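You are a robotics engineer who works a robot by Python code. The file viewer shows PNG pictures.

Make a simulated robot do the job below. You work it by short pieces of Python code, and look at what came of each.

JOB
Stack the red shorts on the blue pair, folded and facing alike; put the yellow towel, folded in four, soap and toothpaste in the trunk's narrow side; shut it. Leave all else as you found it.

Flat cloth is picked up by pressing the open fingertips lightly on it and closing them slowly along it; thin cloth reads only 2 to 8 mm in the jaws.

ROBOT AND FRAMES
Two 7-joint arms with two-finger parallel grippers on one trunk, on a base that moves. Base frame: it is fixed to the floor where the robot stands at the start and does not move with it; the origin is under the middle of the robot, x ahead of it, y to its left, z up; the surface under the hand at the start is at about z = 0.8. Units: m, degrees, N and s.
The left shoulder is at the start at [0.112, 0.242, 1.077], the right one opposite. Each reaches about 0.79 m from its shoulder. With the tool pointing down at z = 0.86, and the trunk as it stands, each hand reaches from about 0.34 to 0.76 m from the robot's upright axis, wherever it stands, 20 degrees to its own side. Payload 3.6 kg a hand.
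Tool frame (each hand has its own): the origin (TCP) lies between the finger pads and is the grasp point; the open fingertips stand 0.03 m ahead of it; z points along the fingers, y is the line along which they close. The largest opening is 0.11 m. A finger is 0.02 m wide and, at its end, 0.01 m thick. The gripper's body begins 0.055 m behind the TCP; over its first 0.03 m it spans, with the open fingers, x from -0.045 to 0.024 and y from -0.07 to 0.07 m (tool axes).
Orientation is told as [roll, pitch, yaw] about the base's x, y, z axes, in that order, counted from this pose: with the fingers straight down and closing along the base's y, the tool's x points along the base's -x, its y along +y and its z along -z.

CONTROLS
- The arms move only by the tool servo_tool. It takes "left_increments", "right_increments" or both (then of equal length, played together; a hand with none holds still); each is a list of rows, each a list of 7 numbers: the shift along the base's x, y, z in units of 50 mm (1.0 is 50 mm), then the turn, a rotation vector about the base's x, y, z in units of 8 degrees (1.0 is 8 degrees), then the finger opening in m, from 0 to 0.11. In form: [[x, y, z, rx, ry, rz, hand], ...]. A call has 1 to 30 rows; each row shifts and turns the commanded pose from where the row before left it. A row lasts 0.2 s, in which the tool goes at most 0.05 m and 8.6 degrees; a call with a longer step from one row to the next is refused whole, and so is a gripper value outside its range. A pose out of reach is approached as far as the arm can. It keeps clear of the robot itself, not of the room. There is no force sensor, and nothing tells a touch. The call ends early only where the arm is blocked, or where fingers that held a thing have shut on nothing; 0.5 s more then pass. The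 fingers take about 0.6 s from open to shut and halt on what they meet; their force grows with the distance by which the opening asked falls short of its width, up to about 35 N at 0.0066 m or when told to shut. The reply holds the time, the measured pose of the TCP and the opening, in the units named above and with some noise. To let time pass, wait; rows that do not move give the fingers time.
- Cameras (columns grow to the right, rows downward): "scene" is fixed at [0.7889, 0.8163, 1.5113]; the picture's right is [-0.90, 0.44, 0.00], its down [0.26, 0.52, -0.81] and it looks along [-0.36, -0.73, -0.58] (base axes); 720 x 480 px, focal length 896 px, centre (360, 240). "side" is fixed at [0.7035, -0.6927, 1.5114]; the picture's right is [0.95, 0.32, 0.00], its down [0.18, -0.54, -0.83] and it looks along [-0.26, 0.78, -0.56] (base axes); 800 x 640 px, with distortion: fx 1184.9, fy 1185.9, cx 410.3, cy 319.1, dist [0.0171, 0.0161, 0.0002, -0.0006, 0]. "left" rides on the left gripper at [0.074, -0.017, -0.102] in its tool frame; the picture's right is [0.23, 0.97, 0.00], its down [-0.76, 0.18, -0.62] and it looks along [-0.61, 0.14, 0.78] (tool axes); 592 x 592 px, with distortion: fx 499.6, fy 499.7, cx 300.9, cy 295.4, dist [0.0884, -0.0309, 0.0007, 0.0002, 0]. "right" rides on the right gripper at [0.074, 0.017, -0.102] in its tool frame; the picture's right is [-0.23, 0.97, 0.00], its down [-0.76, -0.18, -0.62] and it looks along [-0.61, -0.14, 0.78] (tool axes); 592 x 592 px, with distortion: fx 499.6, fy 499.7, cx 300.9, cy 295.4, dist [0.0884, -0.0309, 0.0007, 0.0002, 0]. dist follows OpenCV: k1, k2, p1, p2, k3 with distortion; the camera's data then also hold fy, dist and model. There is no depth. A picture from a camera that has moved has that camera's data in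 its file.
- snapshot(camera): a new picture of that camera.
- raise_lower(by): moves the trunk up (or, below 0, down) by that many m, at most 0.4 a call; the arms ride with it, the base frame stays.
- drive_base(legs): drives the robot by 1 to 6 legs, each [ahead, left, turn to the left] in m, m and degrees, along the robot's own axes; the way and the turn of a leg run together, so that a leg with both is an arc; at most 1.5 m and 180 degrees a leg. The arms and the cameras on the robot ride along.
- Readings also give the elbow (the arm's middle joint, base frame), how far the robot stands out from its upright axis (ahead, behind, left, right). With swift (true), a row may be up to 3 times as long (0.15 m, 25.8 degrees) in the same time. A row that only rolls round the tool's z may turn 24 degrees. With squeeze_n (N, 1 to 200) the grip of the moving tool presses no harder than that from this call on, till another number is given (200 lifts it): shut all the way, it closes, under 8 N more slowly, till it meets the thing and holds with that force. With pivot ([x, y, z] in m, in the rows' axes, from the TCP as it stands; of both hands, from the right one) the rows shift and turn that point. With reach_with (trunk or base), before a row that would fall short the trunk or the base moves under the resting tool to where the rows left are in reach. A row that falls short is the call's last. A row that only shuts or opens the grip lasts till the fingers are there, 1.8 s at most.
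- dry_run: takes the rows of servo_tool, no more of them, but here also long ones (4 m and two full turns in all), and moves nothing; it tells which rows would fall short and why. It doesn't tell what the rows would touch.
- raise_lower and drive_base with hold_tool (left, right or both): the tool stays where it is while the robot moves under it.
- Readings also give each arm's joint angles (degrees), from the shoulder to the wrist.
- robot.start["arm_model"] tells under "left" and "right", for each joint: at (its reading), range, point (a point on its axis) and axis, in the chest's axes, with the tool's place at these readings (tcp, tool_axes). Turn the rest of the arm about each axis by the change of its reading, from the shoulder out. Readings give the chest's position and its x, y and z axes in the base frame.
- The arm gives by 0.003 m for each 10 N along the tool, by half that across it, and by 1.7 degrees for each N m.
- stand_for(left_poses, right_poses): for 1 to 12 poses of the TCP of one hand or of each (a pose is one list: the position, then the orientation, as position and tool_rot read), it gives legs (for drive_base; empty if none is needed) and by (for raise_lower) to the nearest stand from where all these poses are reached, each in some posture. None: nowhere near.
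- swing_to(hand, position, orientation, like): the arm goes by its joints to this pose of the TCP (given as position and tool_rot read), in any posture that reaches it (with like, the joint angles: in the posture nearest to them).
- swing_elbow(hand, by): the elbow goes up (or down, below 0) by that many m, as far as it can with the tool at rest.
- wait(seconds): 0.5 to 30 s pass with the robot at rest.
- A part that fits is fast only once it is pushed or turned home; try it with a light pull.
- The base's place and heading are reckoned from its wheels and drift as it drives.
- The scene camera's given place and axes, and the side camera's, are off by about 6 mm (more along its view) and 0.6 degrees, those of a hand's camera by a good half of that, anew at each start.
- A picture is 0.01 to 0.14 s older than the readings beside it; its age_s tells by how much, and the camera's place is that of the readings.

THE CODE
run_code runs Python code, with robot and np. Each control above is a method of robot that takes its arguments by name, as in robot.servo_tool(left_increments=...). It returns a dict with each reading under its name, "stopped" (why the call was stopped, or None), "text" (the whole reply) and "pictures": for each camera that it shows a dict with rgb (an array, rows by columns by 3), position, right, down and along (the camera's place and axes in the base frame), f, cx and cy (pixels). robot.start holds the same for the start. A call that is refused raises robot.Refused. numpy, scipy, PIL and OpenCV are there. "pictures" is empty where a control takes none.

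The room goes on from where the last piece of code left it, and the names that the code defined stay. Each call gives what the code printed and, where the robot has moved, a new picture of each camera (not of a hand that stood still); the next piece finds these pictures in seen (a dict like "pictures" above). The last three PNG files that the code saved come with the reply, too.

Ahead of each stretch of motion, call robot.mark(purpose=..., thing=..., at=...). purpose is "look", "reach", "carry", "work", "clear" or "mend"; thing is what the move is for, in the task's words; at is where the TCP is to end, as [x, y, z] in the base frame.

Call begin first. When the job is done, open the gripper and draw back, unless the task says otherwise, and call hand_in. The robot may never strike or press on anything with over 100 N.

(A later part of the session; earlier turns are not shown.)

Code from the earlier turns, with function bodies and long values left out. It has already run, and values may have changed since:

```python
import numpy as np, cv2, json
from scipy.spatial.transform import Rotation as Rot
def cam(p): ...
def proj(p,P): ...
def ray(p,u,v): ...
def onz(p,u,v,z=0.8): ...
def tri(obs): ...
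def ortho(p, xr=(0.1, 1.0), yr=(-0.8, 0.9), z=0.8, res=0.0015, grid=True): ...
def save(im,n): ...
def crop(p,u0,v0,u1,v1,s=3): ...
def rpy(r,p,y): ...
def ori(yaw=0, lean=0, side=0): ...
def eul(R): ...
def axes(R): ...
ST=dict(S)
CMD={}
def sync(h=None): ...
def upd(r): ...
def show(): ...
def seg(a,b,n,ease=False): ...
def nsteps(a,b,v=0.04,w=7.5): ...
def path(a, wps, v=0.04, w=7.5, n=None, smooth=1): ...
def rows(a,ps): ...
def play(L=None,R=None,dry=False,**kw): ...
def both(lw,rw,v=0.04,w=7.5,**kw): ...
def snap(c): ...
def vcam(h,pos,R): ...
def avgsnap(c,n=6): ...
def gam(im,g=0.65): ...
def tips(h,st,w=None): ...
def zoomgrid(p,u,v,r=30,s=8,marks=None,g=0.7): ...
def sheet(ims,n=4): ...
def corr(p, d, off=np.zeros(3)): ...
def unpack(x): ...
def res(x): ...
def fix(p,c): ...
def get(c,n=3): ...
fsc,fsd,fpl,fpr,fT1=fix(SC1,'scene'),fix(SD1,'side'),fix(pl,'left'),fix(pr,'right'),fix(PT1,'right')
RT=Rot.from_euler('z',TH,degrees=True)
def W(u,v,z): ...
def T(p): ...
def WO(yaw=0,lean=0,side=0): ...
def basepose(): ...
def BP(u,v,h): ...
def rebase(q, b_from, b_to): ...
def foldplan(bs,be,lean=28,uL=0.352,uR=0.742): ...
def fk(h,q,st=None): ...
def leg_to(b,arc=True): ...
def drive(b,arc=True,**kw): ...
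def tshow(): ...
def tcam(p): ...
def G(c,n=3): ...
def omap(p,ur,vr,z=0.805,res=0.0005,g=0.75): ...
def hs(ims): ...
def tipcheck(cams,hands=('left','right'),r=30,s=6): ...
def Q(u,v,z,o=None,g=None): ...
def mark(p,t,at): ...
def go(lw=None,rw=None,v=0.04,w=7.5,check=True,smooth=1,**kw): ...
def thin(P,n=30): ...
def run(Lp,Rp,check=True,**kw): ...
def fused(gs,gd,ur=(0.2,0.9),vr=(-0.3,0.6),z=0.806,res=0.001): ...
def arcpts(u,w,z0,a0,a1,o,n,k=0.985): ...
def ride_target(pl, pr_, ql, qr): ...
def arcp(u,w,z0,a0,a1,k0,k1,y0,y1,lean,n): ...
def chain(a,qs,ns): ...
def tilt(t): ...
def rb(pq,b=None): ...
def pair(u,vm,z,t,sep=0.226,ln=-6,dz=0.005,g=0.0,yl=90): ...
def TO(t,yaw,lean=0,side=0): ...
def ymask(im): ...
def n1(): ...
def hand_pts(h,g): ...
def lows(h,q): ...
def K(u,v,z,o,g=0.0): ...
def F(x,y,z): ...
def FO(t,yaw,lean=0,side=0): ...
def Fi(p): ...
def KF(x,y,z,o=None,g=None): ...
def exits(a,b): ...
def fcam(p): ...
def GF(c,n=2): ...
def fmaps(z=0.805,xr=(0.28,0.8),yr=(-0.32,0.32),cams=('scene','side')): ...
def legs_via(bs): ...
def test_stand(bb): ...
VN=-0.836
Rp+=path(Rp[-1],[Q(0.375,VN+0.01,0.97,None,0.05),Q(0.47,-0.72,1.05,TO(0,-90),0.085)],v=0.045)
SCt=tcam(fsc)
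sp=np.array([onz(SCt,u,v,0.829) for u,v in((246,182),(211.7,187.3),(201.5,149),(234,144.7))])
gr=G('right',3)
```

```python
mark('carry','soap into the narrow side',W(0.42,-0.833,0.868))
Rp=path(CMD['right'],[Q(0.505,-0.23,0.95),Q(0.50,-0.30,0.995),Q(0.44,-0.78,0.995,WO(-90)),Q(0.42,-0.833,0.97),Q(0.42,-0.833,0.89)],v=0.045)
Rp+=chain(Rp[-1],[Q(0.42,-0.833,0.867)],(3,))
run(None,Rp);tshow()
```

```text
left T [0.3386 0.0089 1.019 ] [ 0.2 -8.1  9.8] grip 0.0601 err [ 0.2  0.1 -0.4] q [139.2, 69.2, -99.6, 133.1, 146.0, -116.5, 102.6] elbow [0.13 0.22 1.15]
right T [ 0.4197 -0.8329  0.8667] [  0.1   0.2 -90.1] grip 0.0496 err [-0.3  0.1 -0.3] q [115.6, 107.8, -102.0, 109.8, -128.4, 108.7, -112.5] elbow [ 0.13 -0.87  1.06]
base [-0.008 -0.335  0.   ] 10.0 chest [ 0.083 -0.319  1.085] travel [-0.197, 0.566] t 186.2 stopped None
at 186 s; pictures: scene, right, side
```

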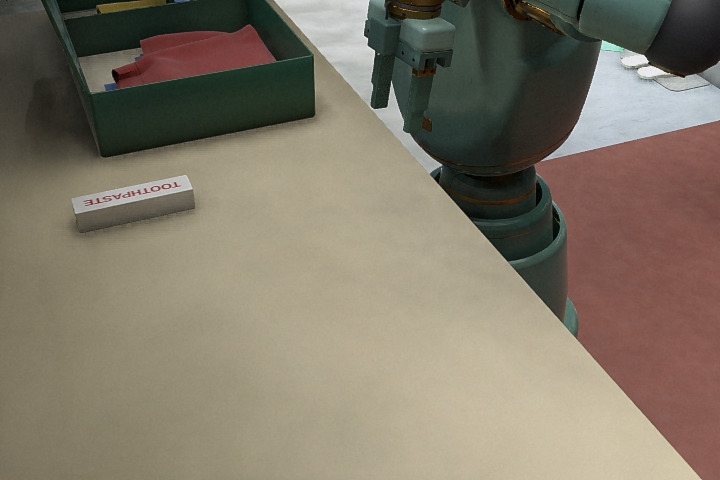

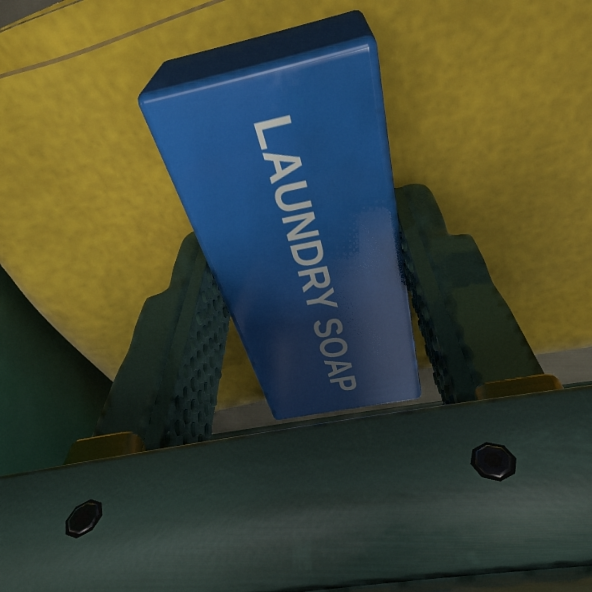

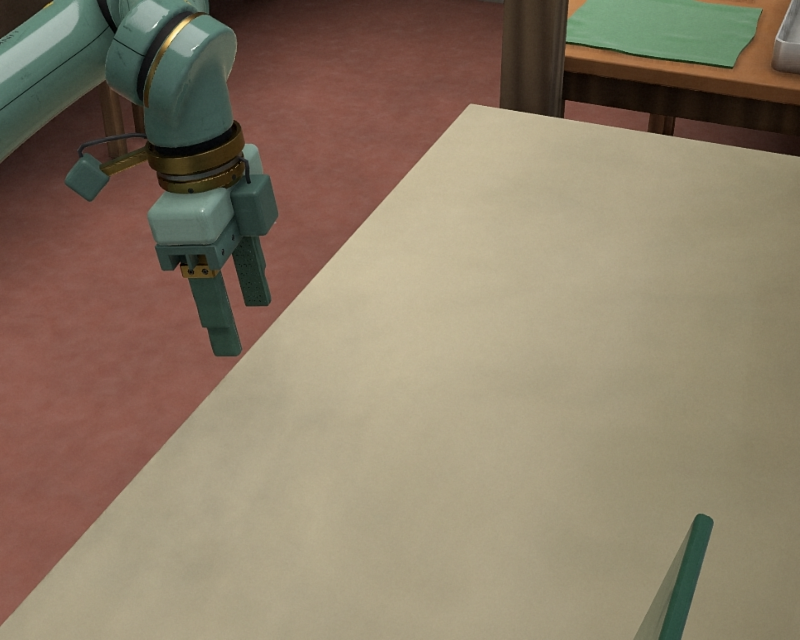

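```python
run(None,chain(CMD['right'],[Q(0.42,-0.833,0.861)],(1,)),False);tshow()
```

```text
left T [0.3384 0.0091 1.019 ] [ 0.1 -8.1  9.8] grip 0.0601 err [-0.   0.3 -0.4] q [139.2, 69.2, -99.6, 133.1, 146.0, -116.5, 102.6] elbow [0.13 0.22 1.15]
right T [ 0.4199 -0.8325  0.8622] [  0.1   0.1 -90.2] grip 0.0496 err [-0.1  0.5  1.2] q [115.4, 107.8, -102.8, 109.8, -128.1, 107.5, -111.8] elbow [ 0.13 -0.87  1.06]
base [-0.008 -0.335  0.   ] 10.0 chest [ 0.083 -0.319  1.085] travel [-0.197, 0.566] t 186.8 stopped None
at 187 s; pictures: scene, right, side
```

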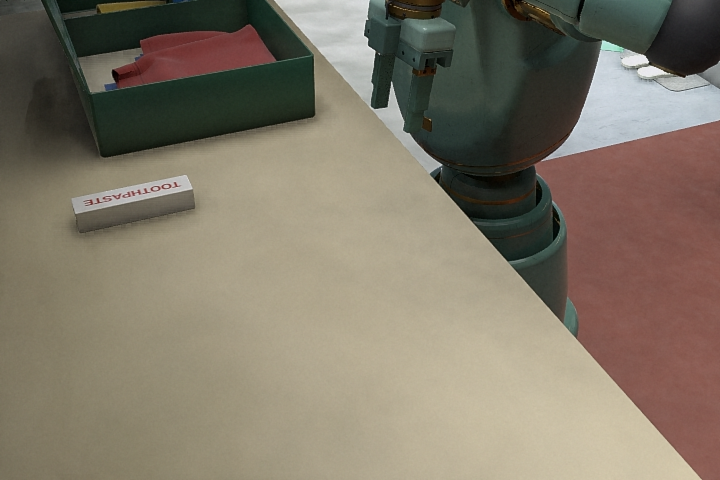

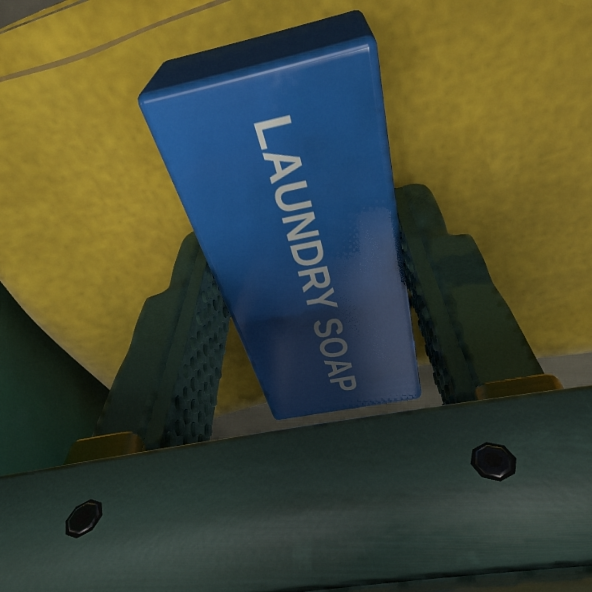

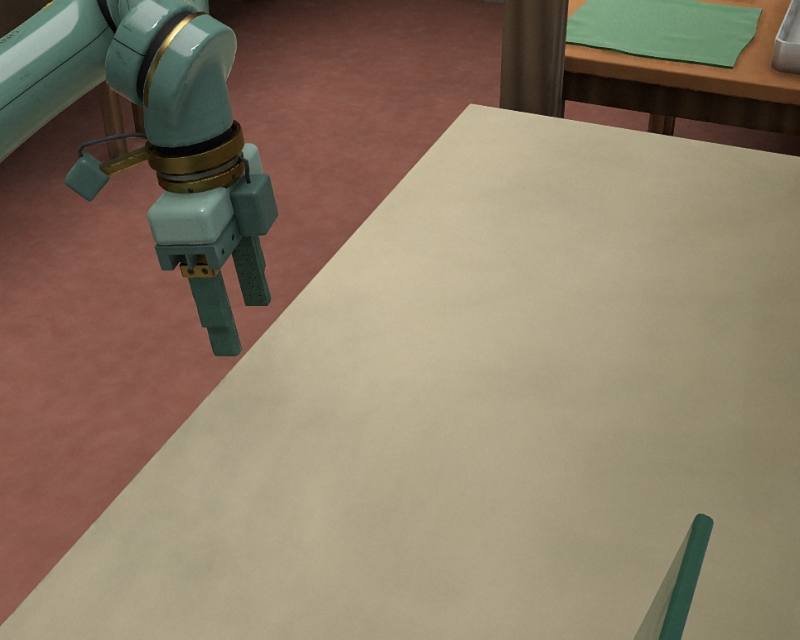

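```python
oT=WO(0,20)
Rp1=chain(CMD['right'],[Q(0.42,-0.833,0.863,None,0.07),Q(0.42,-0.833,0.90)],(2,1))
Rp2=path(Rp1[-1],[Q(0.42,-0.825,0.975),Q(0.46,-0.70,1.0,WO(-75,3)),Q(0.56,-0.32,1.0,WO(-20,15)),Q(0.61,-0.197,0.93,oT,0.07)],v=0.047,w=8.2)
Rp3=chain(Rp2[-1],[Q(0.635,-0.195,0.843),Q(0.62,-0.2,0.99),Q(0.53,-0.5,1.0,WO(-50,20)),Q(0.51,-0.825,0.99,WO(-90,20)),Q(0.51,-0.825,0.865)],(2,2,2,2,2))
print(play(None,thin(Rp1+Rp2,18)+Rp3,dry=True)['text'])
```

```text
every row is in reach
at 187 s; pictures: scene, side
```

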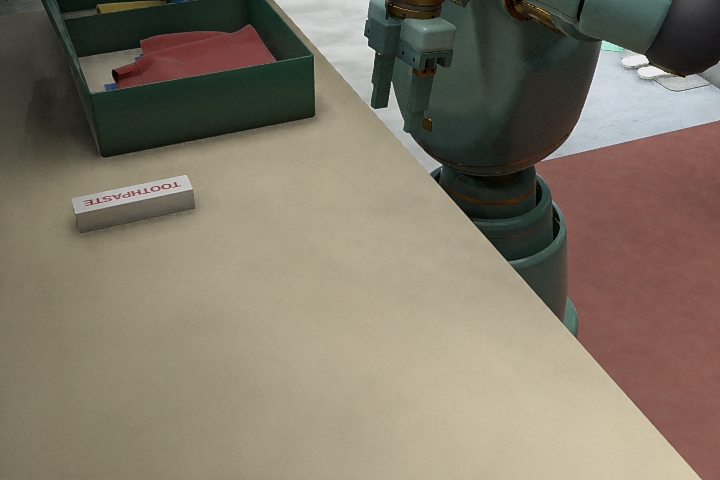

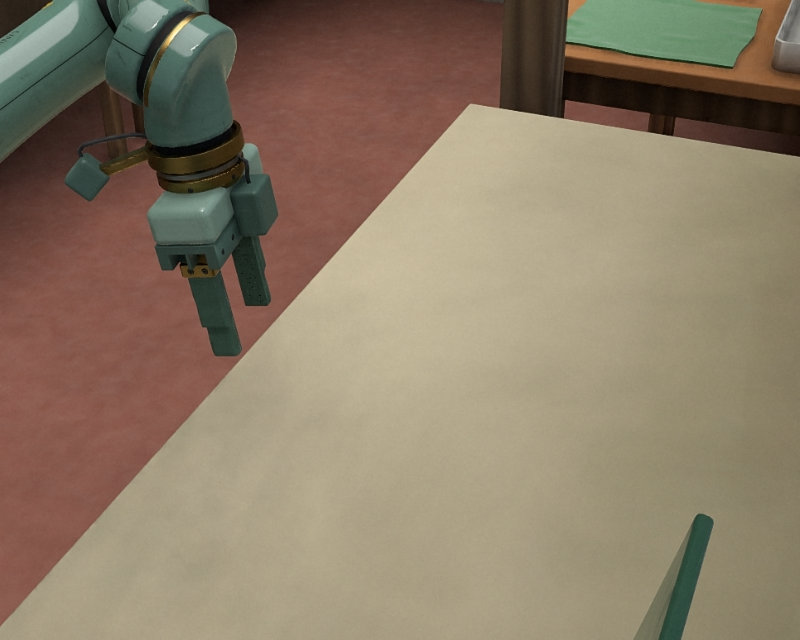

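```python
mark('clear','soap',W(0.42,-0.833,0.90));run(None,Rp1,False)
mark('reach','toothpaste',W(0.635,-0.195,0.843));run(None,Rp2,False);tshow()
gr=G('right',3);save(omap(gr,(0.54,0.78),(-0.3,-0.1),0.838,0.0003,0.7),'o1.png')
```

```text
left T [0.3386 0.009  1.019 ] [ 0.2 -8.1  9.8] grip 0.0601 err [ 0.2  0.2 -0.4] q [139.4, 69.2, -99.5, 133.0, 146.3, -116.7, 102.7] elbow [0.13 0.22 1.15]
right T [ 0.6088 -0.1967  0.9299] [  0.2 -19.7  -0.2] grip 0.0696 err [-1.2  0.3 -0.1] q [108.0, -0.4, -89.0, 65.3, -140.0, 105.6, -137.4] elbow [ 0.45 -0.47  1.1 ]
base [-0.008 -0.335  0.   ] 10.0 chest [ 0.084 -0.319  1.084] travel [-0.197, 0.566] t 191.7 stopped None
at 192 s; pictures: scene, right, side, o1.png
```

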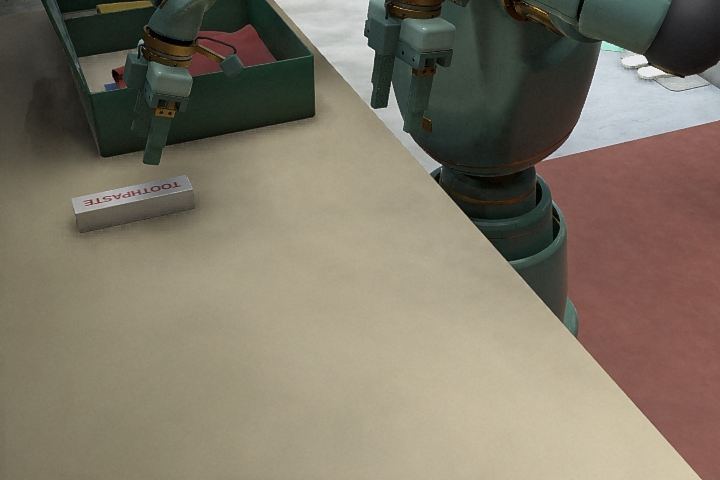

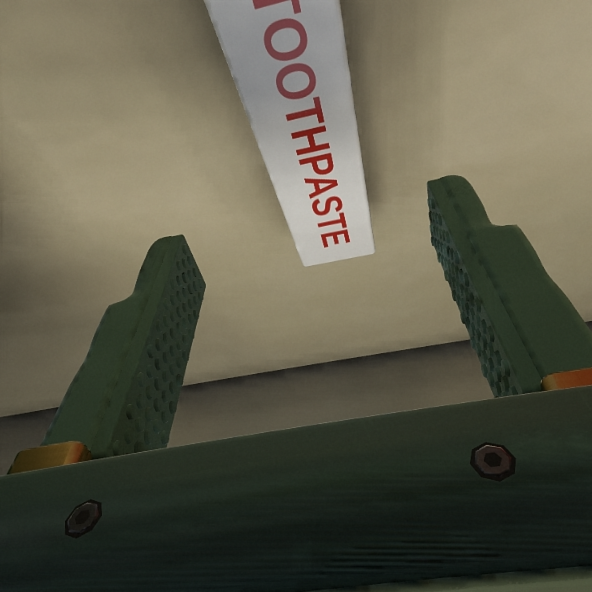

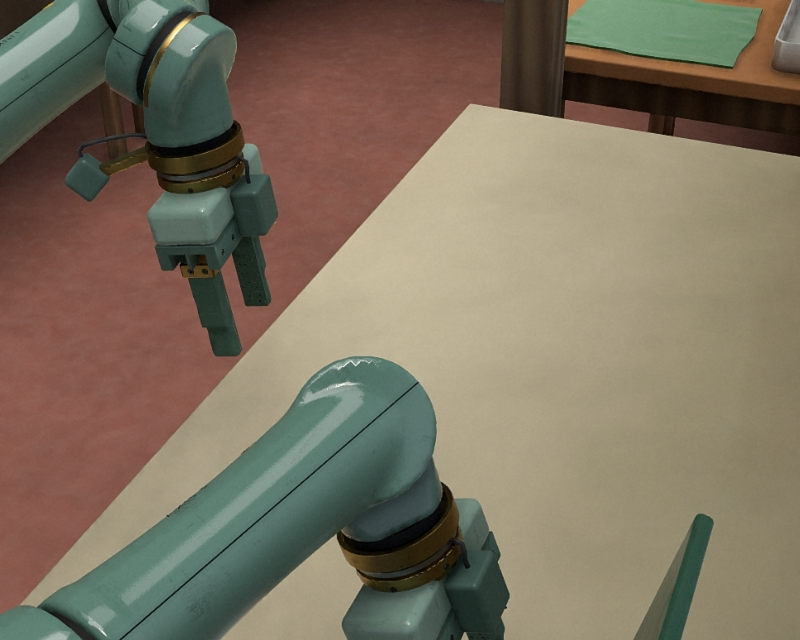

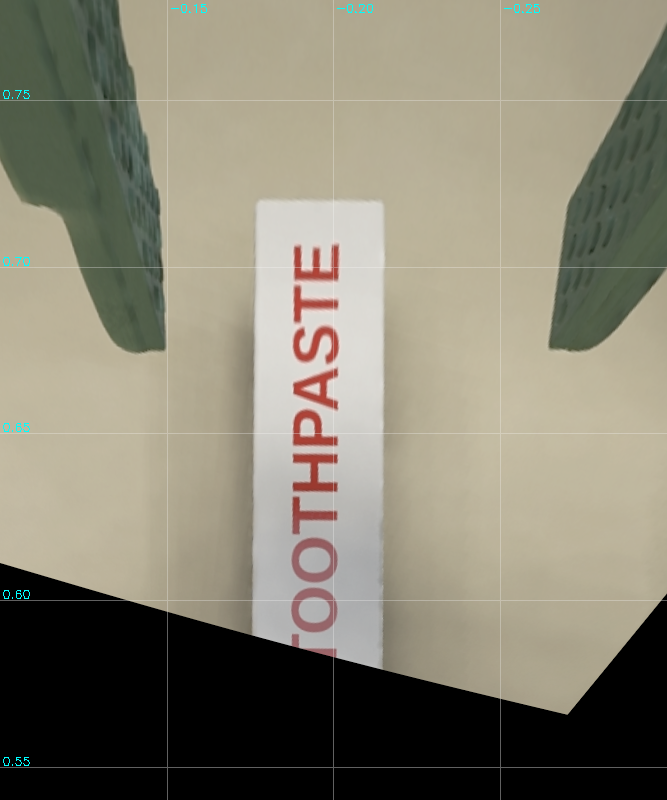

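```python
run(None,chain(CMD['right'],[Q(0.625,-0.195,0.875,oT,0.065),Q(0.634,-0.195,0.843)],(2,2)))
run(None,chain(CMD['right'],[(None,None,0.0)],(1,)),False,squeeze_n=15);tshow()
```

```text
left T [0.3387 0.0093 1.0188] [ 0.1 -8.1  9.8] grip 0.0601 err [ 0.3  0.5 -0.6] q [139.6, 69.2, -99.5, 133.0, 146.5, -116.8, 102.8] elbow [0.13 0.22 1.15]
right T [ 0.6333 -0.1954  0.8436] [ -0.2 -19.9   0.3] grip 0.0395 err [-0.7 -0.4  0.6] q [100.3, -3.4, -93.8, 55.9, -138.7, 93.2, -135.8] elbow [ 0.44 -0.45  1.05]
base [-0.008 -0.335  0.   ] 10.0 chest [ 0.084 -0.318  1.083] travel [-0.197, 0.566] t 195.7 stopped None
at 196 s; pictures: scene, right, side
```

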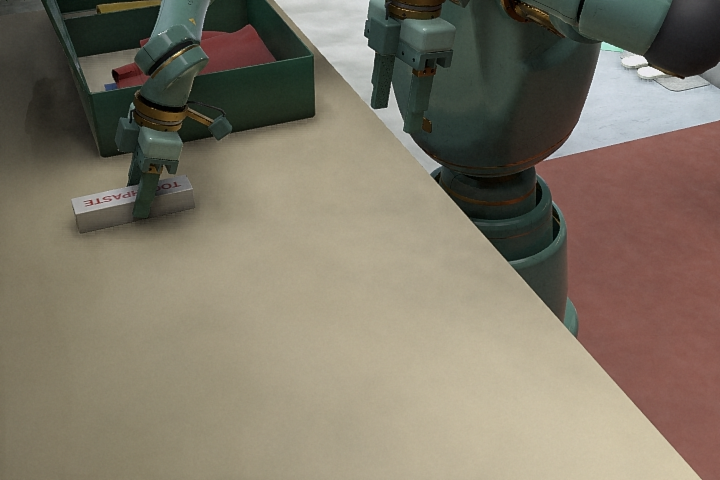

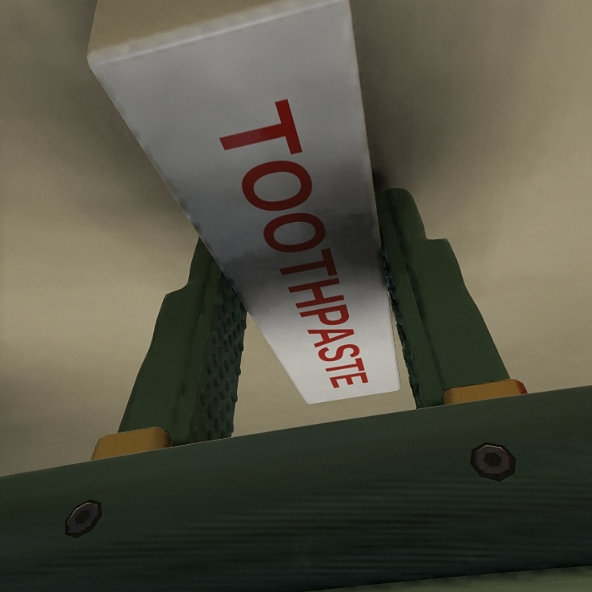

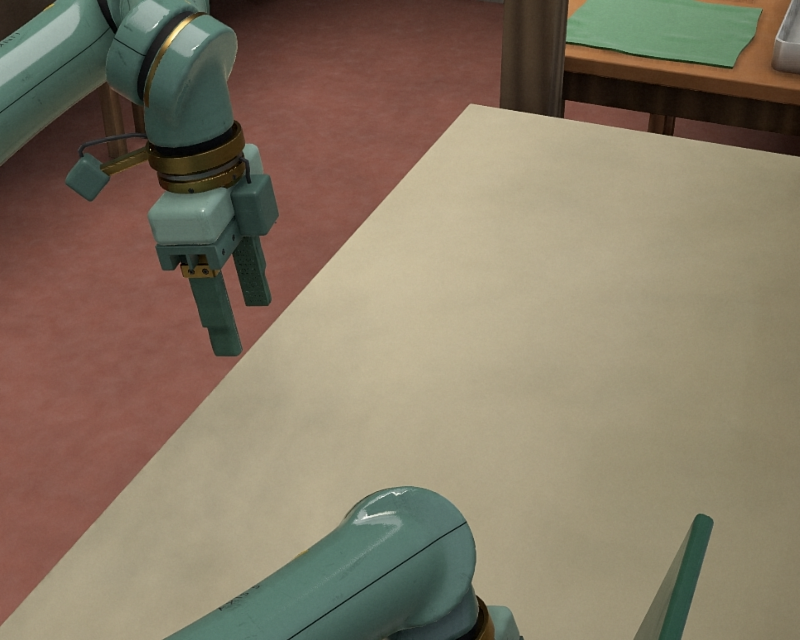

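```python
mark('carry','toothpaste into the narrow side',W(0.508,-0.827,0.863))
Rp=path(CMD['right'],[Q(0.615,-0.197,0.93),Q(0.535,-0.26,1.0,WO(-20,20)),Q(0.51,-0.55,1.005,WO(-65,20)),Q(0.508,-0.79,0.995,WO(-90,20)),Q(0.508,-0.827,0.97),Q(0.508,-0.827,0.935)],v=0.045,w=8)
run(None,Rp);tshow()
gr=G('right',2);save(hs([omap(gr,(0.35,0.65),(-1.0,-0.68),0.86,0.0005,0.6)]),'o1.png')
```

```text
left T [0.3385 0.009  1.0191] [ 0.1 -8.1  9.8] grip 0.0601 err [ 0.1  0.2 -0.3] q [139.5, 69.2, -99.5, 133.0, 146.4, -116.7, 102.7] elbow [0.13 0.22 1.15]
right T [ 0.5072 -0.8272  0.9358] [  0.  -19.7 -90. ] grip 0.0395 err [-0.8 -0.2  0.8] q [139.4, 88.4, -118.8, 102.9, -153.0, 129.5, -115.5] elbow [ 0.23 -0.85  1.09]
base [-0.008 -0.335  0.   ] 10.0 chest [ 0.084 -0.319  1.083] travel [-0.197, 0.566] t 200.0 stopped None
at 200 s; pictures: scene, right, side, o1.png
```

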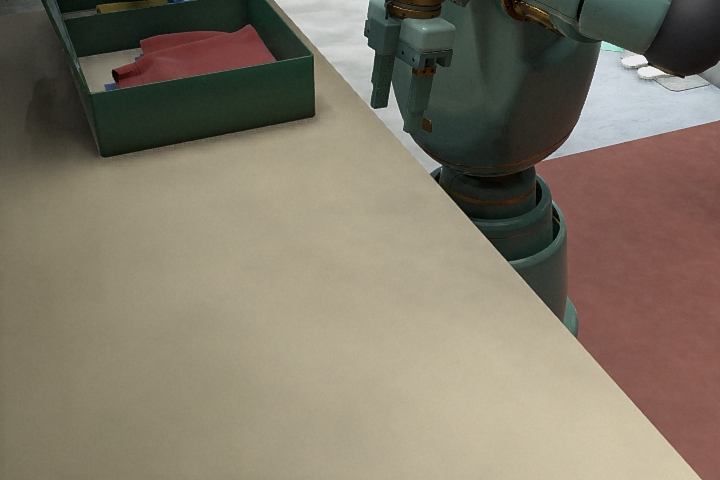

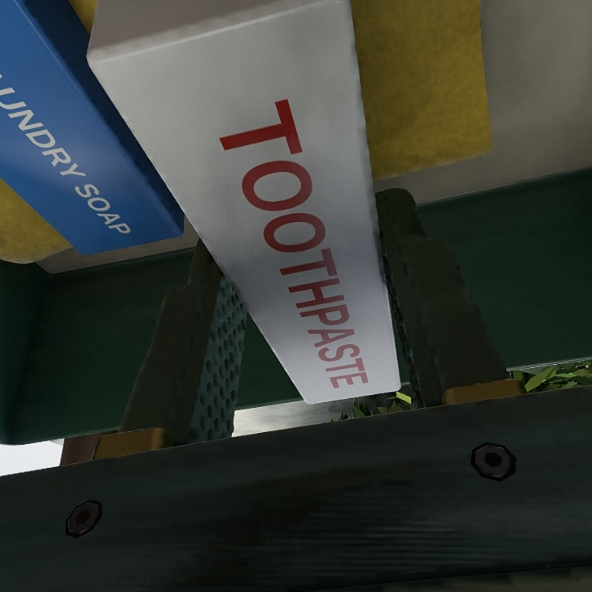

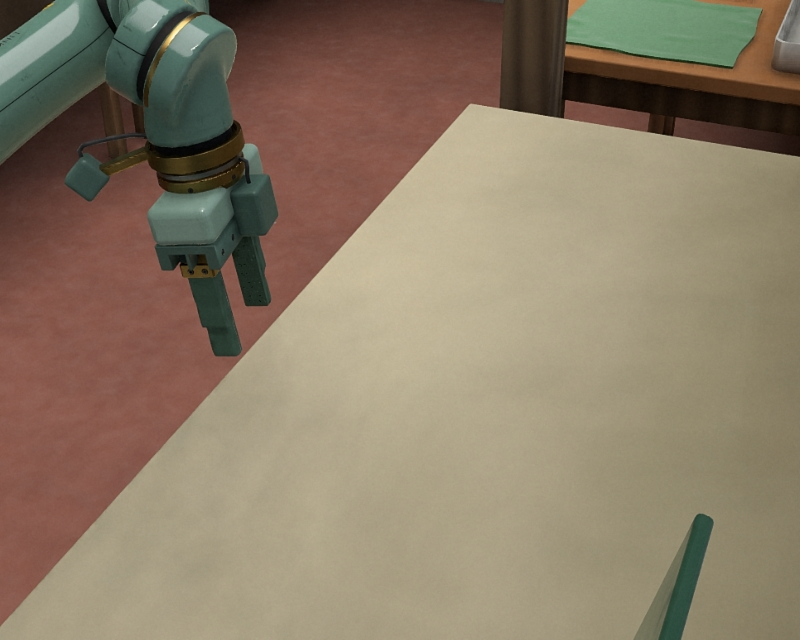

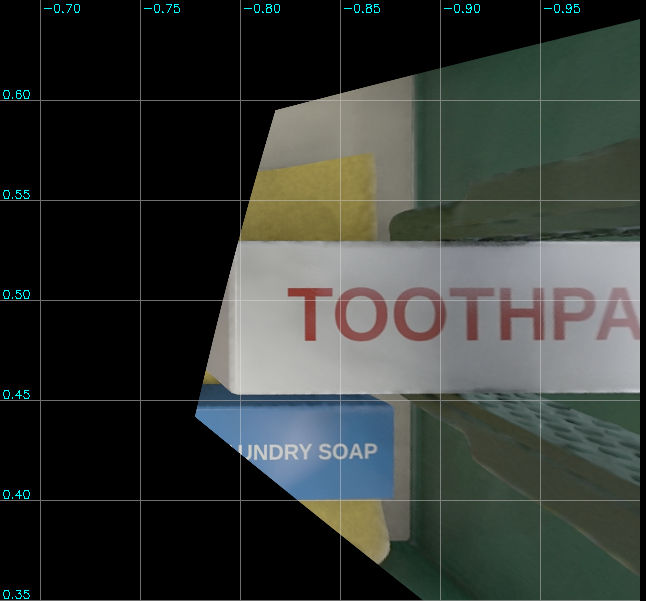

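```python
run(None,chain(CMD['right'],[Q(0.508,-0.826,0.885),Q(0.508,-0.826,0.862)],(2,3)));tshow()
```

```text
left T [0.3383 0.0093 1.019 ] [ 0.1 -8.1  9.8] grip 0.0601 err [-0.1  0.5 -0.4] q [139.5, 69.2, -99.5, 133.0, 146.3, -116.7, 102.7] elbow [0.13 0.22 1.15]
right T [ 0.5073 -0.8259  0.8646] [  0.2 -19.9 -90.1] grip 0.0395 err [-0.7  0.1  2.6] q [129.6, 88.3, -121.9, 103.0, -145.2, 111.3, -100.7] elbow [ 0.23 -0.85  1.08]
base [-0.008 -0.335  0.   ] 10.0 chest [ 0.084 -0.319  1.084] travel [-0.197, 0.566] t 201.4 stopped None
at 201 s; pictures: scene, right, side
```

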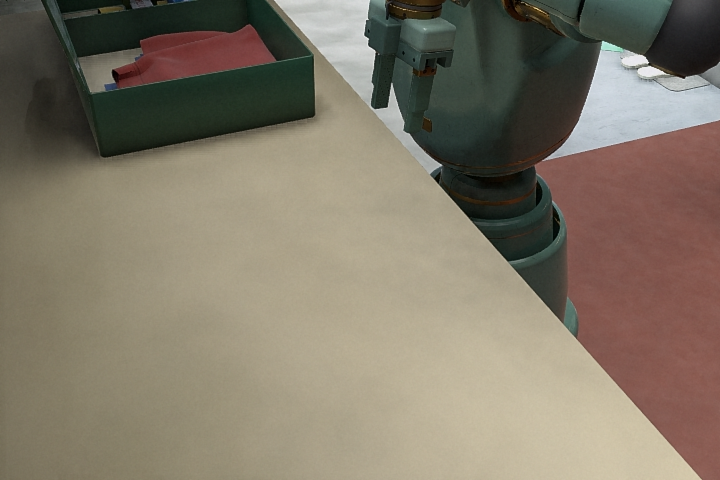

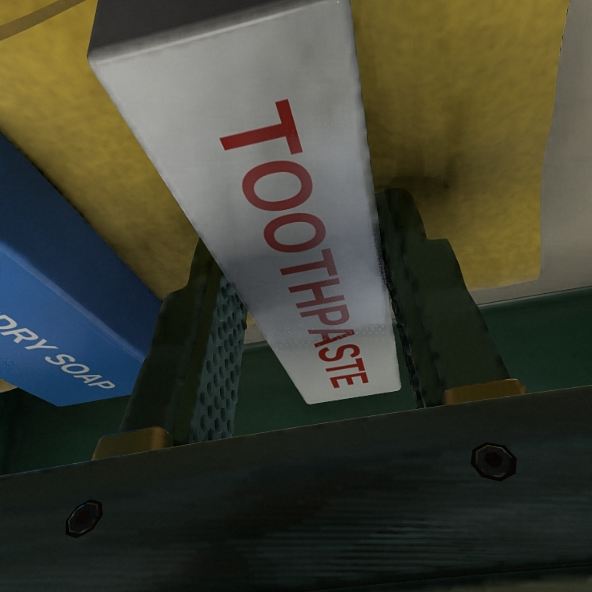

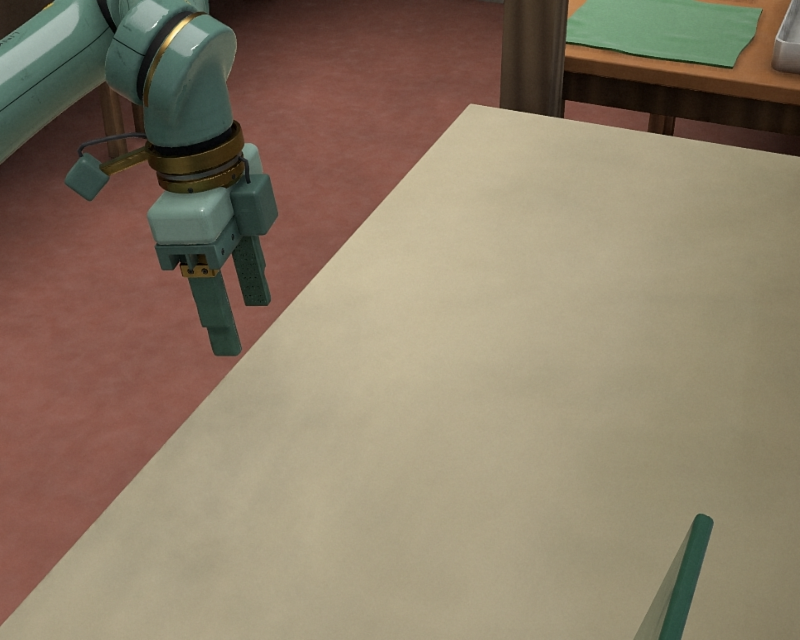

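```python
import inspect
tshow()
ps=G('scene',1); pd=G('side',1); pr=G('right',1)
save(ps['rgb'],'a.png'); save(pd['rgb'],'b.png'); save(pr['rgb'],'c.png')
```

```text
left T [0.3383 0.0093 1.019 ] [ 0.1 -8.1  9.8] grip 0.0601 err [-0.1  0.5 -0.4] q [139.5, 69.2, -99.5, 133.0, 146.3, -116.7, 102.7] elbow [0.13 0.22 1.15]
right T [ 0.5073 -0.8259  0.8646] [  0.2 -19.9 -90.1] grip 0.0395 err [-0.7  0.1  2.6] q [129.6, 88.3, -121.9, 103.0, -145.2, 111.3, -100.7] elbow [ 0.23 -0.85  1.08]
base [-0.008 -0.335  0.   ] 10.0 chest [ 0.084 -0.319  1.084] travel [-0.197, 0.566] t 201.4 stopped None
at 202 s; pictures: a.png, b.png, c.png
```

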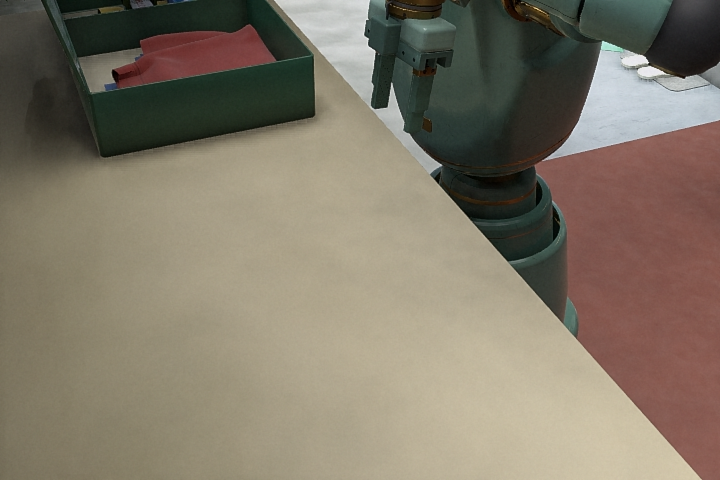

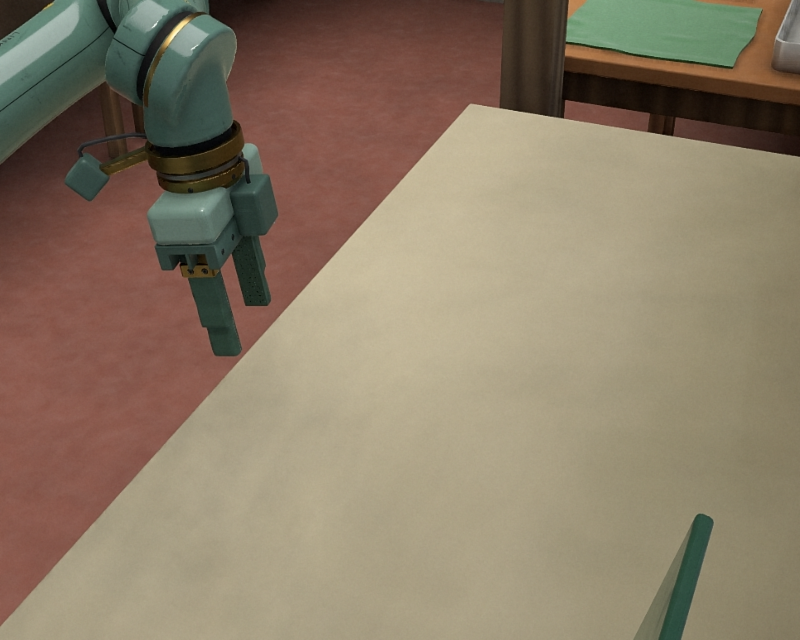

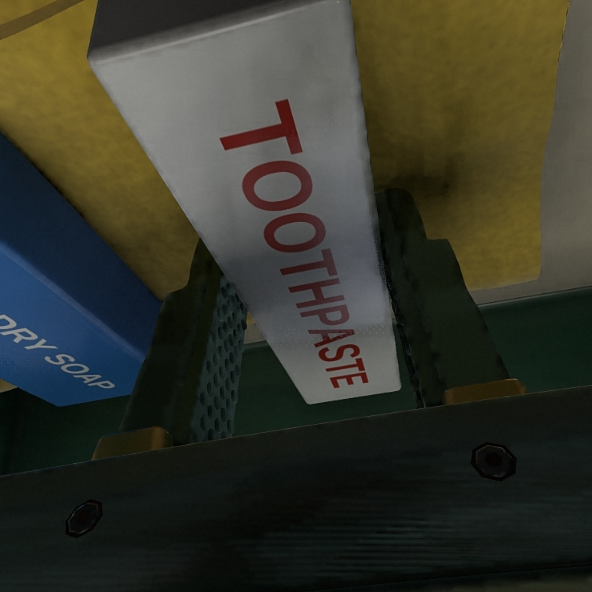

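```python
print({k:v for k,v in ST.items() if 'stand' in k or 'out' in k})
print([ (j['range']) for j in robot.start['arm_model']['left']['joints']] if 'joints' in robot.start['arm_model']['left'] else robot.start['arm_model']['left'])
HU,HZ=0.658,0.912
def lidpose(th,r,v,psi,el=0,sg=1,g=None,off=0):
    t=np.radians(th);er=np.array([np.sin(t),0,np.cos(t)]);n=np.array([np.cos(t),0,-np.sin(t)])
    p=np.array([HU,v,HZ])+r*er+off*n
    a,e=np.radians(psi),np.radians(el)
    d=np.array([np.cos(a)*np.cos(e),np.sin(a)*np.cos(e),np.sin(e)])
    y=n-d*(n@d);y/=np.linalg.norm(y);y*=sg;x=np.cross(y,d)
    M=np.stack([x,y,d],1)   # tool axes in the table frame
    R0=np.diag([-1.,1,-1])
    return (W(*p),RT*Rot.from_matrix(M@R0.T),g),M,np.degrees(np.arcsin(d@n))
print(axes(CMD['left'][1]))
for sg in (1,-1):
  for psi in (-55,-65,-75):
    for r in (0.26,0.31):
        q0,M,al=lidpose(12.4,r,-0.365,psi,0,sg,0.06)
        pre=(q0[0]-0.08*(RT.apply(M[:,2])),q0[1],0.06)
        Lp=chain(CMD['left'],[pre,q0],[8,2])+[list(lidpose(th,r,-0.365,psi,0,sg,0.03)[0]) for th in np.linspace(5,-88,14)]
        print(sg,psi,r,'cam dir',M[:,0].round(2),round(al),play(Lp,None,dry=True)['text'][:420])
```

```text
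{'stands out': [0.49, 0.29, 0.59, 0.61], "right joints allow a turn about the tool's z of": [270.0, -70.0], "left joints allow a turn about the tool's z of": [300.0, -80.0]}
{'at': [141.89, 62.08, -113.63, 127.43, 143.33, -106.87, 95.29], 'range': [[-66.0, 170.0], [-23.0, 147.0], [-147.0, 147.0], [2.0, 144.0], [-164.0, 164.0], [-164.0, 164.0], [-172.0, 172.0]], 'point': [[0.0193, 0.1736, 0.0002], [0.0193, 0.2416, 0.0002], [0.0463, 0.3243, 0.0347], [0.1331, 0.5048, 0.1266], [0.1977, 0.4368, 0.1499], [0.29, 0.2649, 0.1666], [0.3038, 0.265, 0.1134]], 'axis': [[0.0, -1.0, -0.0001], [-0.7872, -0.0001, 0.6167], [-0.2887, -0.8836, -0.3687], [0.5027, 0.1878, -0.8438], [-0.4715, 0.8777, -0.0856], [-0.9597, 0.0806, 0.2692], [-0.2498, -0.0026, 0.9683]], 'slides': [False, False, False, False, False, False, False], 'tcp': [0.3375, 0.2654, -0.0173], 'tool_axes': [[-0.9683, 0.0023, -0.2498], [0.0016, 1.0, 0.0031], [0.2498, 0.0026, -0.9683]]}
[[-0.98404486 -0.11022251  0.13966643]
 [-0.10863956  0.99390093  0.01893118]
 [-0.14090123  0.00345583 -0.99001763]]
1 -55 0.26 cam dir [-0.21 -0.15 -0.97] 34 every row is in reach
1 -55 0.31 cam dir [-0.21 -0.15 -0.97] 34 every row is in reach
1 -65 0.26 cam dir [-0.21 -0.1  -0.97] 24 every row is in reach
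1 -65 0.31 cam dir [-0.21 -0.1  -0.97] 24 left hand would fall short: row 10 (row 10: the arm is stretched; short by 0.013 m and 0.0 degrees; another posture of the arm reaches the last pose; with reach_with the robot looks for a place from which the rows are in reach)
1 -75 0.26 cam dir [-0.21 -0.06 -0.98] 15 left hand would fall short: row 10 (row 10: the arm is stretched; short by 0.039 m and 0.0 degrees; another posture of the arm reaches the last pose; with reach_with the robot looks for a place from which the rows are in reach)
1 -75 0.31 cam dir [-0.21 -0.06 -0.98] 15 left hand would fall short: row 8, 9, 10 (row 8: the arm is stretched; short by 0.006 m and 1.0 degrees; another posture of the arm reaches the last pose; with reach_with the robot looks for a place from which the rows are in reach)
-1 -55 0.26 cam dir [0.21 0.15 0.97] 34 every row is in reach
-1 -55 0.31 cam dir [0.21 0.15 0.97] 34 left hand would fall short: row 23, 24 (row 23: the arm would meet the robot's body; short by 0.039 m and 6.0 degrees; the last pose is in reach with the trunk moved by 0.05 m; with reach_with the robot looks for a place from which the rows are in reach)
-1 -65 0.26 cam dir [0.21 0.1  0.97] 24 every row is in reach
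-1 -65 0.31 cam dir [0.21 0.1  0.97] 24 left hand would fall short: row 10, 23, 24 (row 10: the arm is stretched; short by 0.012 m and 0.0 degrees; the last pose is in reach with the trunk moved by 0.05 m; with reach_with the robot looks for a place from which the rows are in reach)
-1 -75 0.26 cam dir [0.21 0.06 0.98] 15 left hand would fall short: row 3, 4, 5, 10 (row 3: joint 5 at its end (1 is at the shoulder); short by 0.041 m and 11.0 degrees; another posture of the arm reaches the last pose; with reach_with the robot looks for a place from which the rows are in reach)
-1 -75 0.31 cam dir [0.21 0.06 0.98] 15 left hand would fall short: row 3, 4, 5, 6, 7, 8, 9, 10 (row 3: joint 5 at its end (1 is at the shoulder); short by 0.064 m and 17.0 degrees; another posture of the arm reaches the last pose; with reach_with the robot looks for a place from which the rows are in reach)
at 202 s; pictures: scene, side
```

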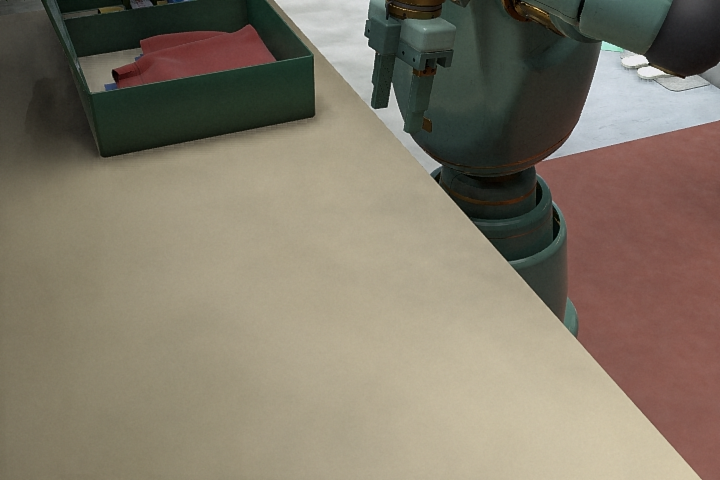

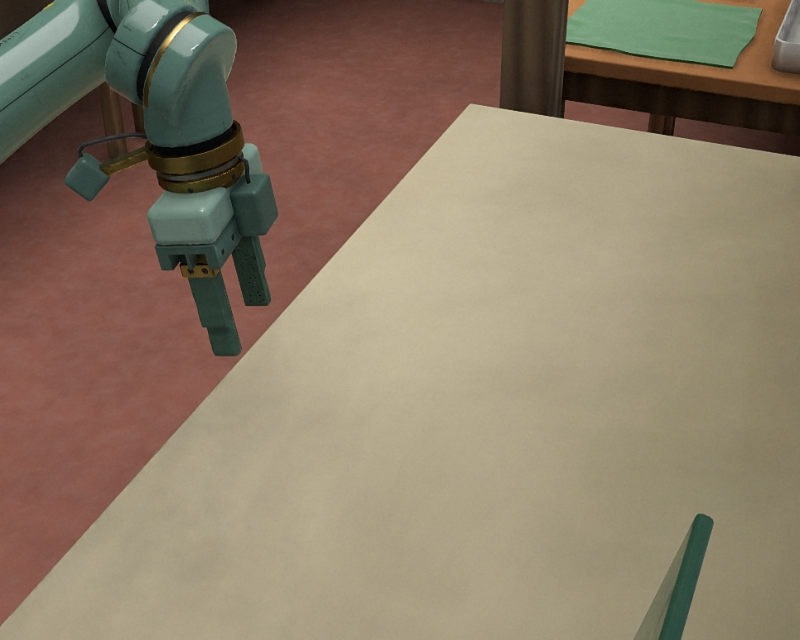

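```python
mark('clear','toothpaste',W(0.45,-0.75,1.05))
o=WO(-90,20)
Rp=chain(CMD['right'],[Q(0.508,-0.826,0.864,o,0.058)],[1])
run(None,Rp,check=False,squeeze_n=200)
tshow()
Rp=path(CMD['right'],[Q(0.508,-0.820,0.94,o),Q(0.495,-0.80,1.00,WO(-90,15)),Q(0.45,-0.75,1.05,WO(-88,8))],v=0.04)
run(None,Rp);tshow()
pr=G('right',2)
save(hs([gam(pr['rgb'],0.75),omap(pr,(0.28,0.70),(-0.98,-0.55),0.83,0.0007)]) if False else gam(pr['rgb'],0.75),'a.png')
save(omap(pr,(0.28,0.70),(-0.98,-0.55),0.83,0.0007),'b.png')
```

```text
left T [0.3386 0.009  1.019 ] [ 0.2 -8.1  9.8] grip 0.0601 err [ 0.2  0.2 -0.4] q [139.5, 69.2, -99.5, 133.0, 146.4, -116.7, 102.7] elbow [0.13 0.22 1.15]
right T [ 0.5072 -0.8266  0.8643] [  0.1 -19.9 -90.1] grip 0.0585 err [-0.8 -0.6  0.3] q [129.6, 88.4, -121.8, 103.1, -145.3, 111.5, -100.9] elbow [ 0.23 -0.85  1.08]
base [-0.008 -0.335  0.   ] 10.0 chest [ 0.084 -0.319  1.083] travel [-0.197, 0.566] t 202.3 stopped None
Traceback (most recent call last):
  File "code94", line 7, in <module>
    run(None,Rp);tshow()
    ~~~^^^^^^^^^
  File "code16", line 16, in run
    if not d.startswith('every'): raise RuntimeError(d)
                                  ^^^^^^^^^^^^^^^^^^^^^
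RuntimeError: right hand would fall short: row 6 (row 6: joint 5, 6 at its end (1 is at the shoulder); short by 0.033 m and 3.0 degrees; another posture of the arm reaches the last pose; with reach_with the robot looks for a place from which the rows are in reach)
at 202 s; pictures: scene, right, side
```

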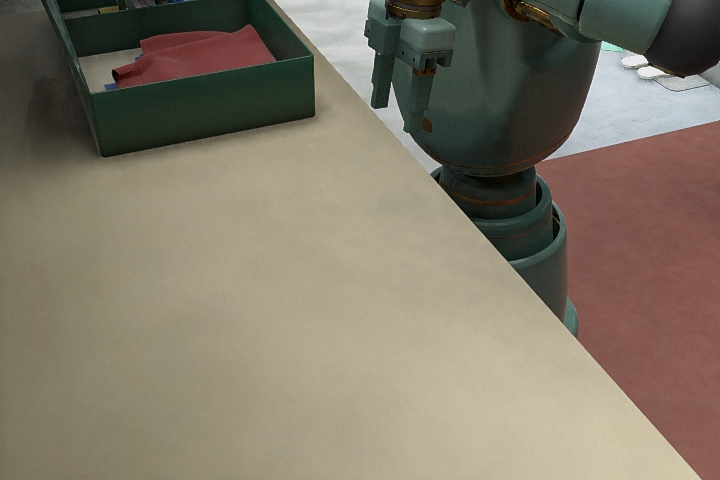

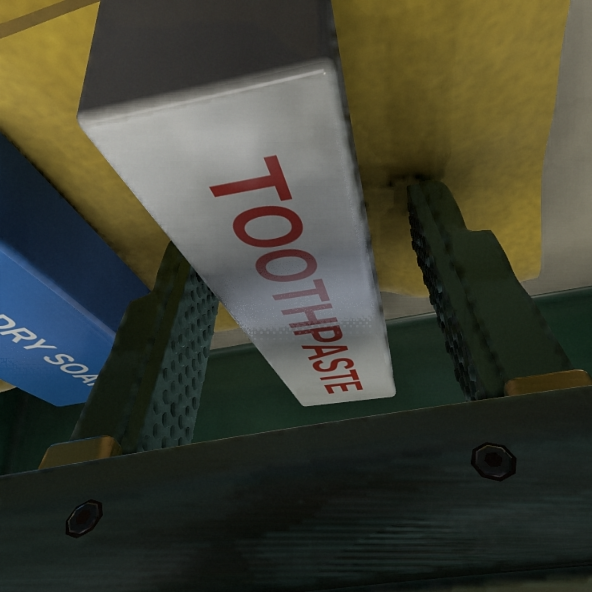

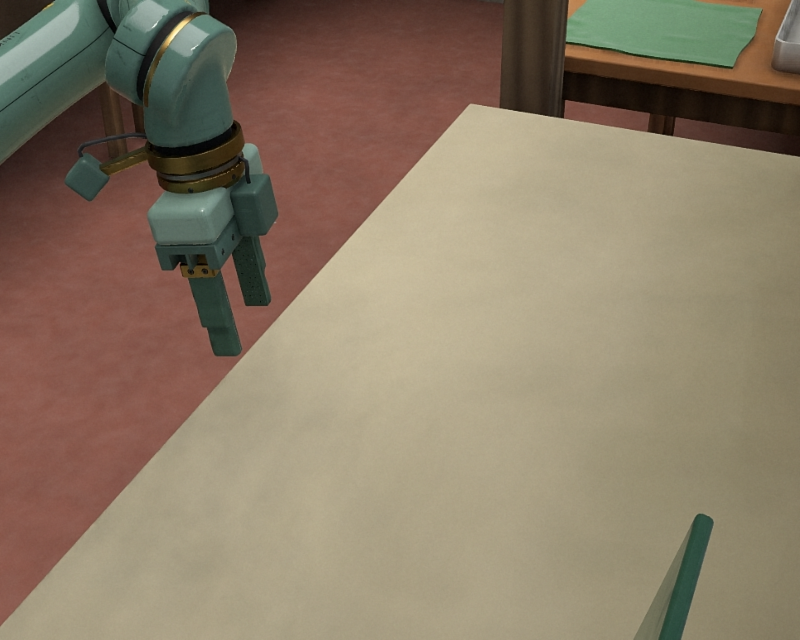

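```python
o=WO(-90,20)
opts={
'A':[Q(0.508,-0.820,0.94,o),Q(0.495,-0.80,1.00,WO(-85,10)),Q(0.45,-0.77,1.04,WO(-70,5))],
'B':[Q(0.508,-0.820,0.94,o),Q(0.495,-0.80,1.00,WO(-85,10)),Q(0.45,-0.76,1.04,TO(10,-75,0))],
'C':[Q(0.508,-0.820,0.94,o),Q(0.495,-0.80,0.99,WO(-80,12)),Q(0.45,-0.77,1.03,TO(10,-60,5))],
}
parks={'p1':[Q(0.23,-0.78,1.06,WO(-50,0))],'p2':[Q(0.24,-0.80,1.05,WO(-60,5))],'p3':[Q(0.24,-0.80,1.05,WO(-30,0))],'p4':[Q(0.24,-0.80,1.08,WO(-70,15))]}
for k,w in opts.items():
    Rp=path(CMD['right'],w,v=0.04)
    print(k,play(None,Rp,dry=True)['text'][:200])
    for j,pk in parks.items():
        print('   ',j,play(None,Rp+path(Rp[-1],pk,v=0.04),dry=True)['text'][:200])
```

```text
A every row is in reach
    p1 every row is in reach
    p2 every row is in reach
    p3 right hand would fall short: row 11, 12 (row 11: joint 2, 7 at its end (1 is at the shoulder); short by 0.009 m and 2.0 degrees; another posture of the arm reaches the last pose; with reach_with the r
    p4 every row is in reach
B every row is in reach
    p1 every row is in reach
    p2 every row is in reach
    p3 right hand would fall short: row 12, 13 (row 12: joint 2, 7 at its end (1 is at the shoulder); short by 0.012 m and 2.0 degrees; another posture of the arm reaches the last pose; with reach_with the r
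    p4 every row is in reach
C every row is in reach
    p1 every row is in reach
    p2 every row is in reach
    p3 right hand would fall short: row 12, 13 (row 12: joint 2, 7 at its end (1 is at the shoulder); short by 0.013 m and 2.0 degrees; another posture of the arm reaches the last pose; with reach_with the r
    p4 every row is in reach
at 202 s; pictures: scene, side
```

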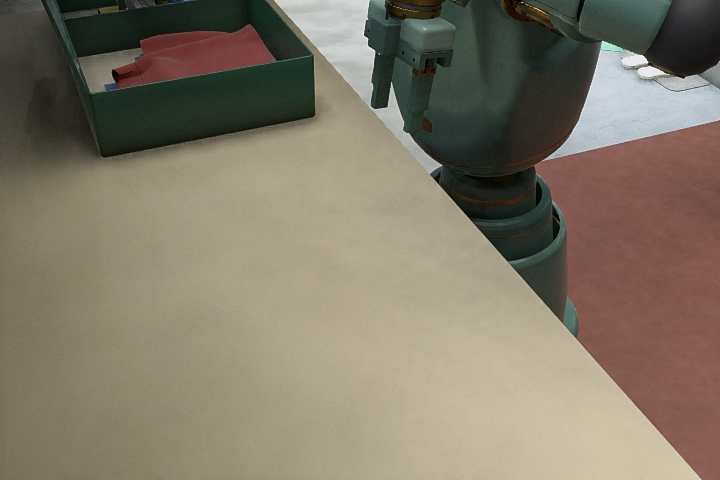

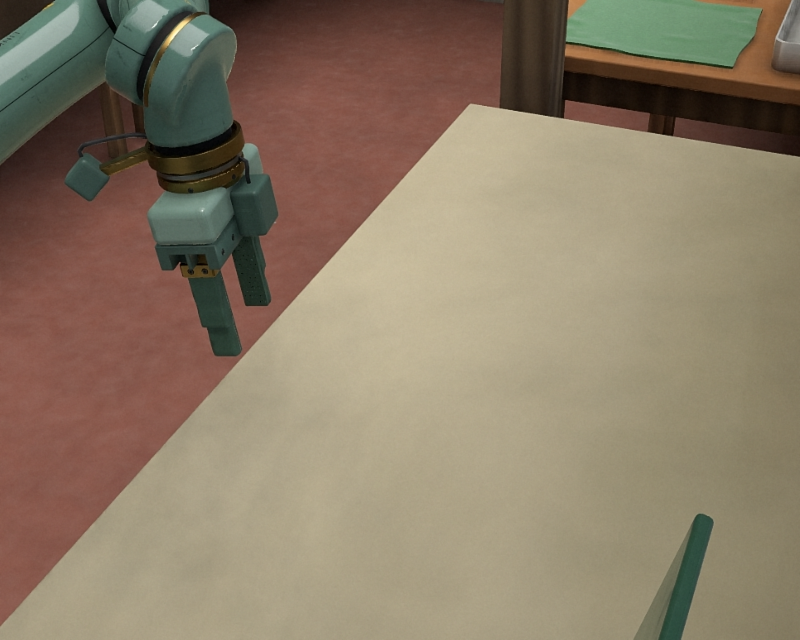

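```python
mark('clear','toothpaste',W(0.45,-0.77,1.04))
run(None,path(CMD['right'],opts['A'],v=0.04));tshow()
pr=G('right',2)
save(gam(pr['rgb'],0.75),'a.png')
save(omap(pr,(0.28,0.70),(-0.98,-0.55),0.83,0.0007),'b.png')
```

```text
left T [0.3387 0.009  1.0185] [ 0.1 -8.   9.8] grip 0.0601 err [ 0.3  0.2 -0.9] q [138.6, 69.2, -99.7, 133.1, 145.4, -116.1, 102.3] elbow [0.13 0.22 1.16]
right T [ 0.4495 -0.7697  1.0395] [  0.1  -4.7 -70. ] grip 0.0585 err [-0.5  0.3 -0.5] q [133.5, 92.2, -89.6, 110.5, -160.9, 165.4, -157.5] elbow [ 0.21 -0.86  1.09]
base [-0.008 -0.335  0.   ] 10.0 chest [ 0.083 -0.319  1.087] travel [-0.197, 0.566] t 204.4 stopped None
at 204 s; pictures: scene, right, side, a.png, b.png
```

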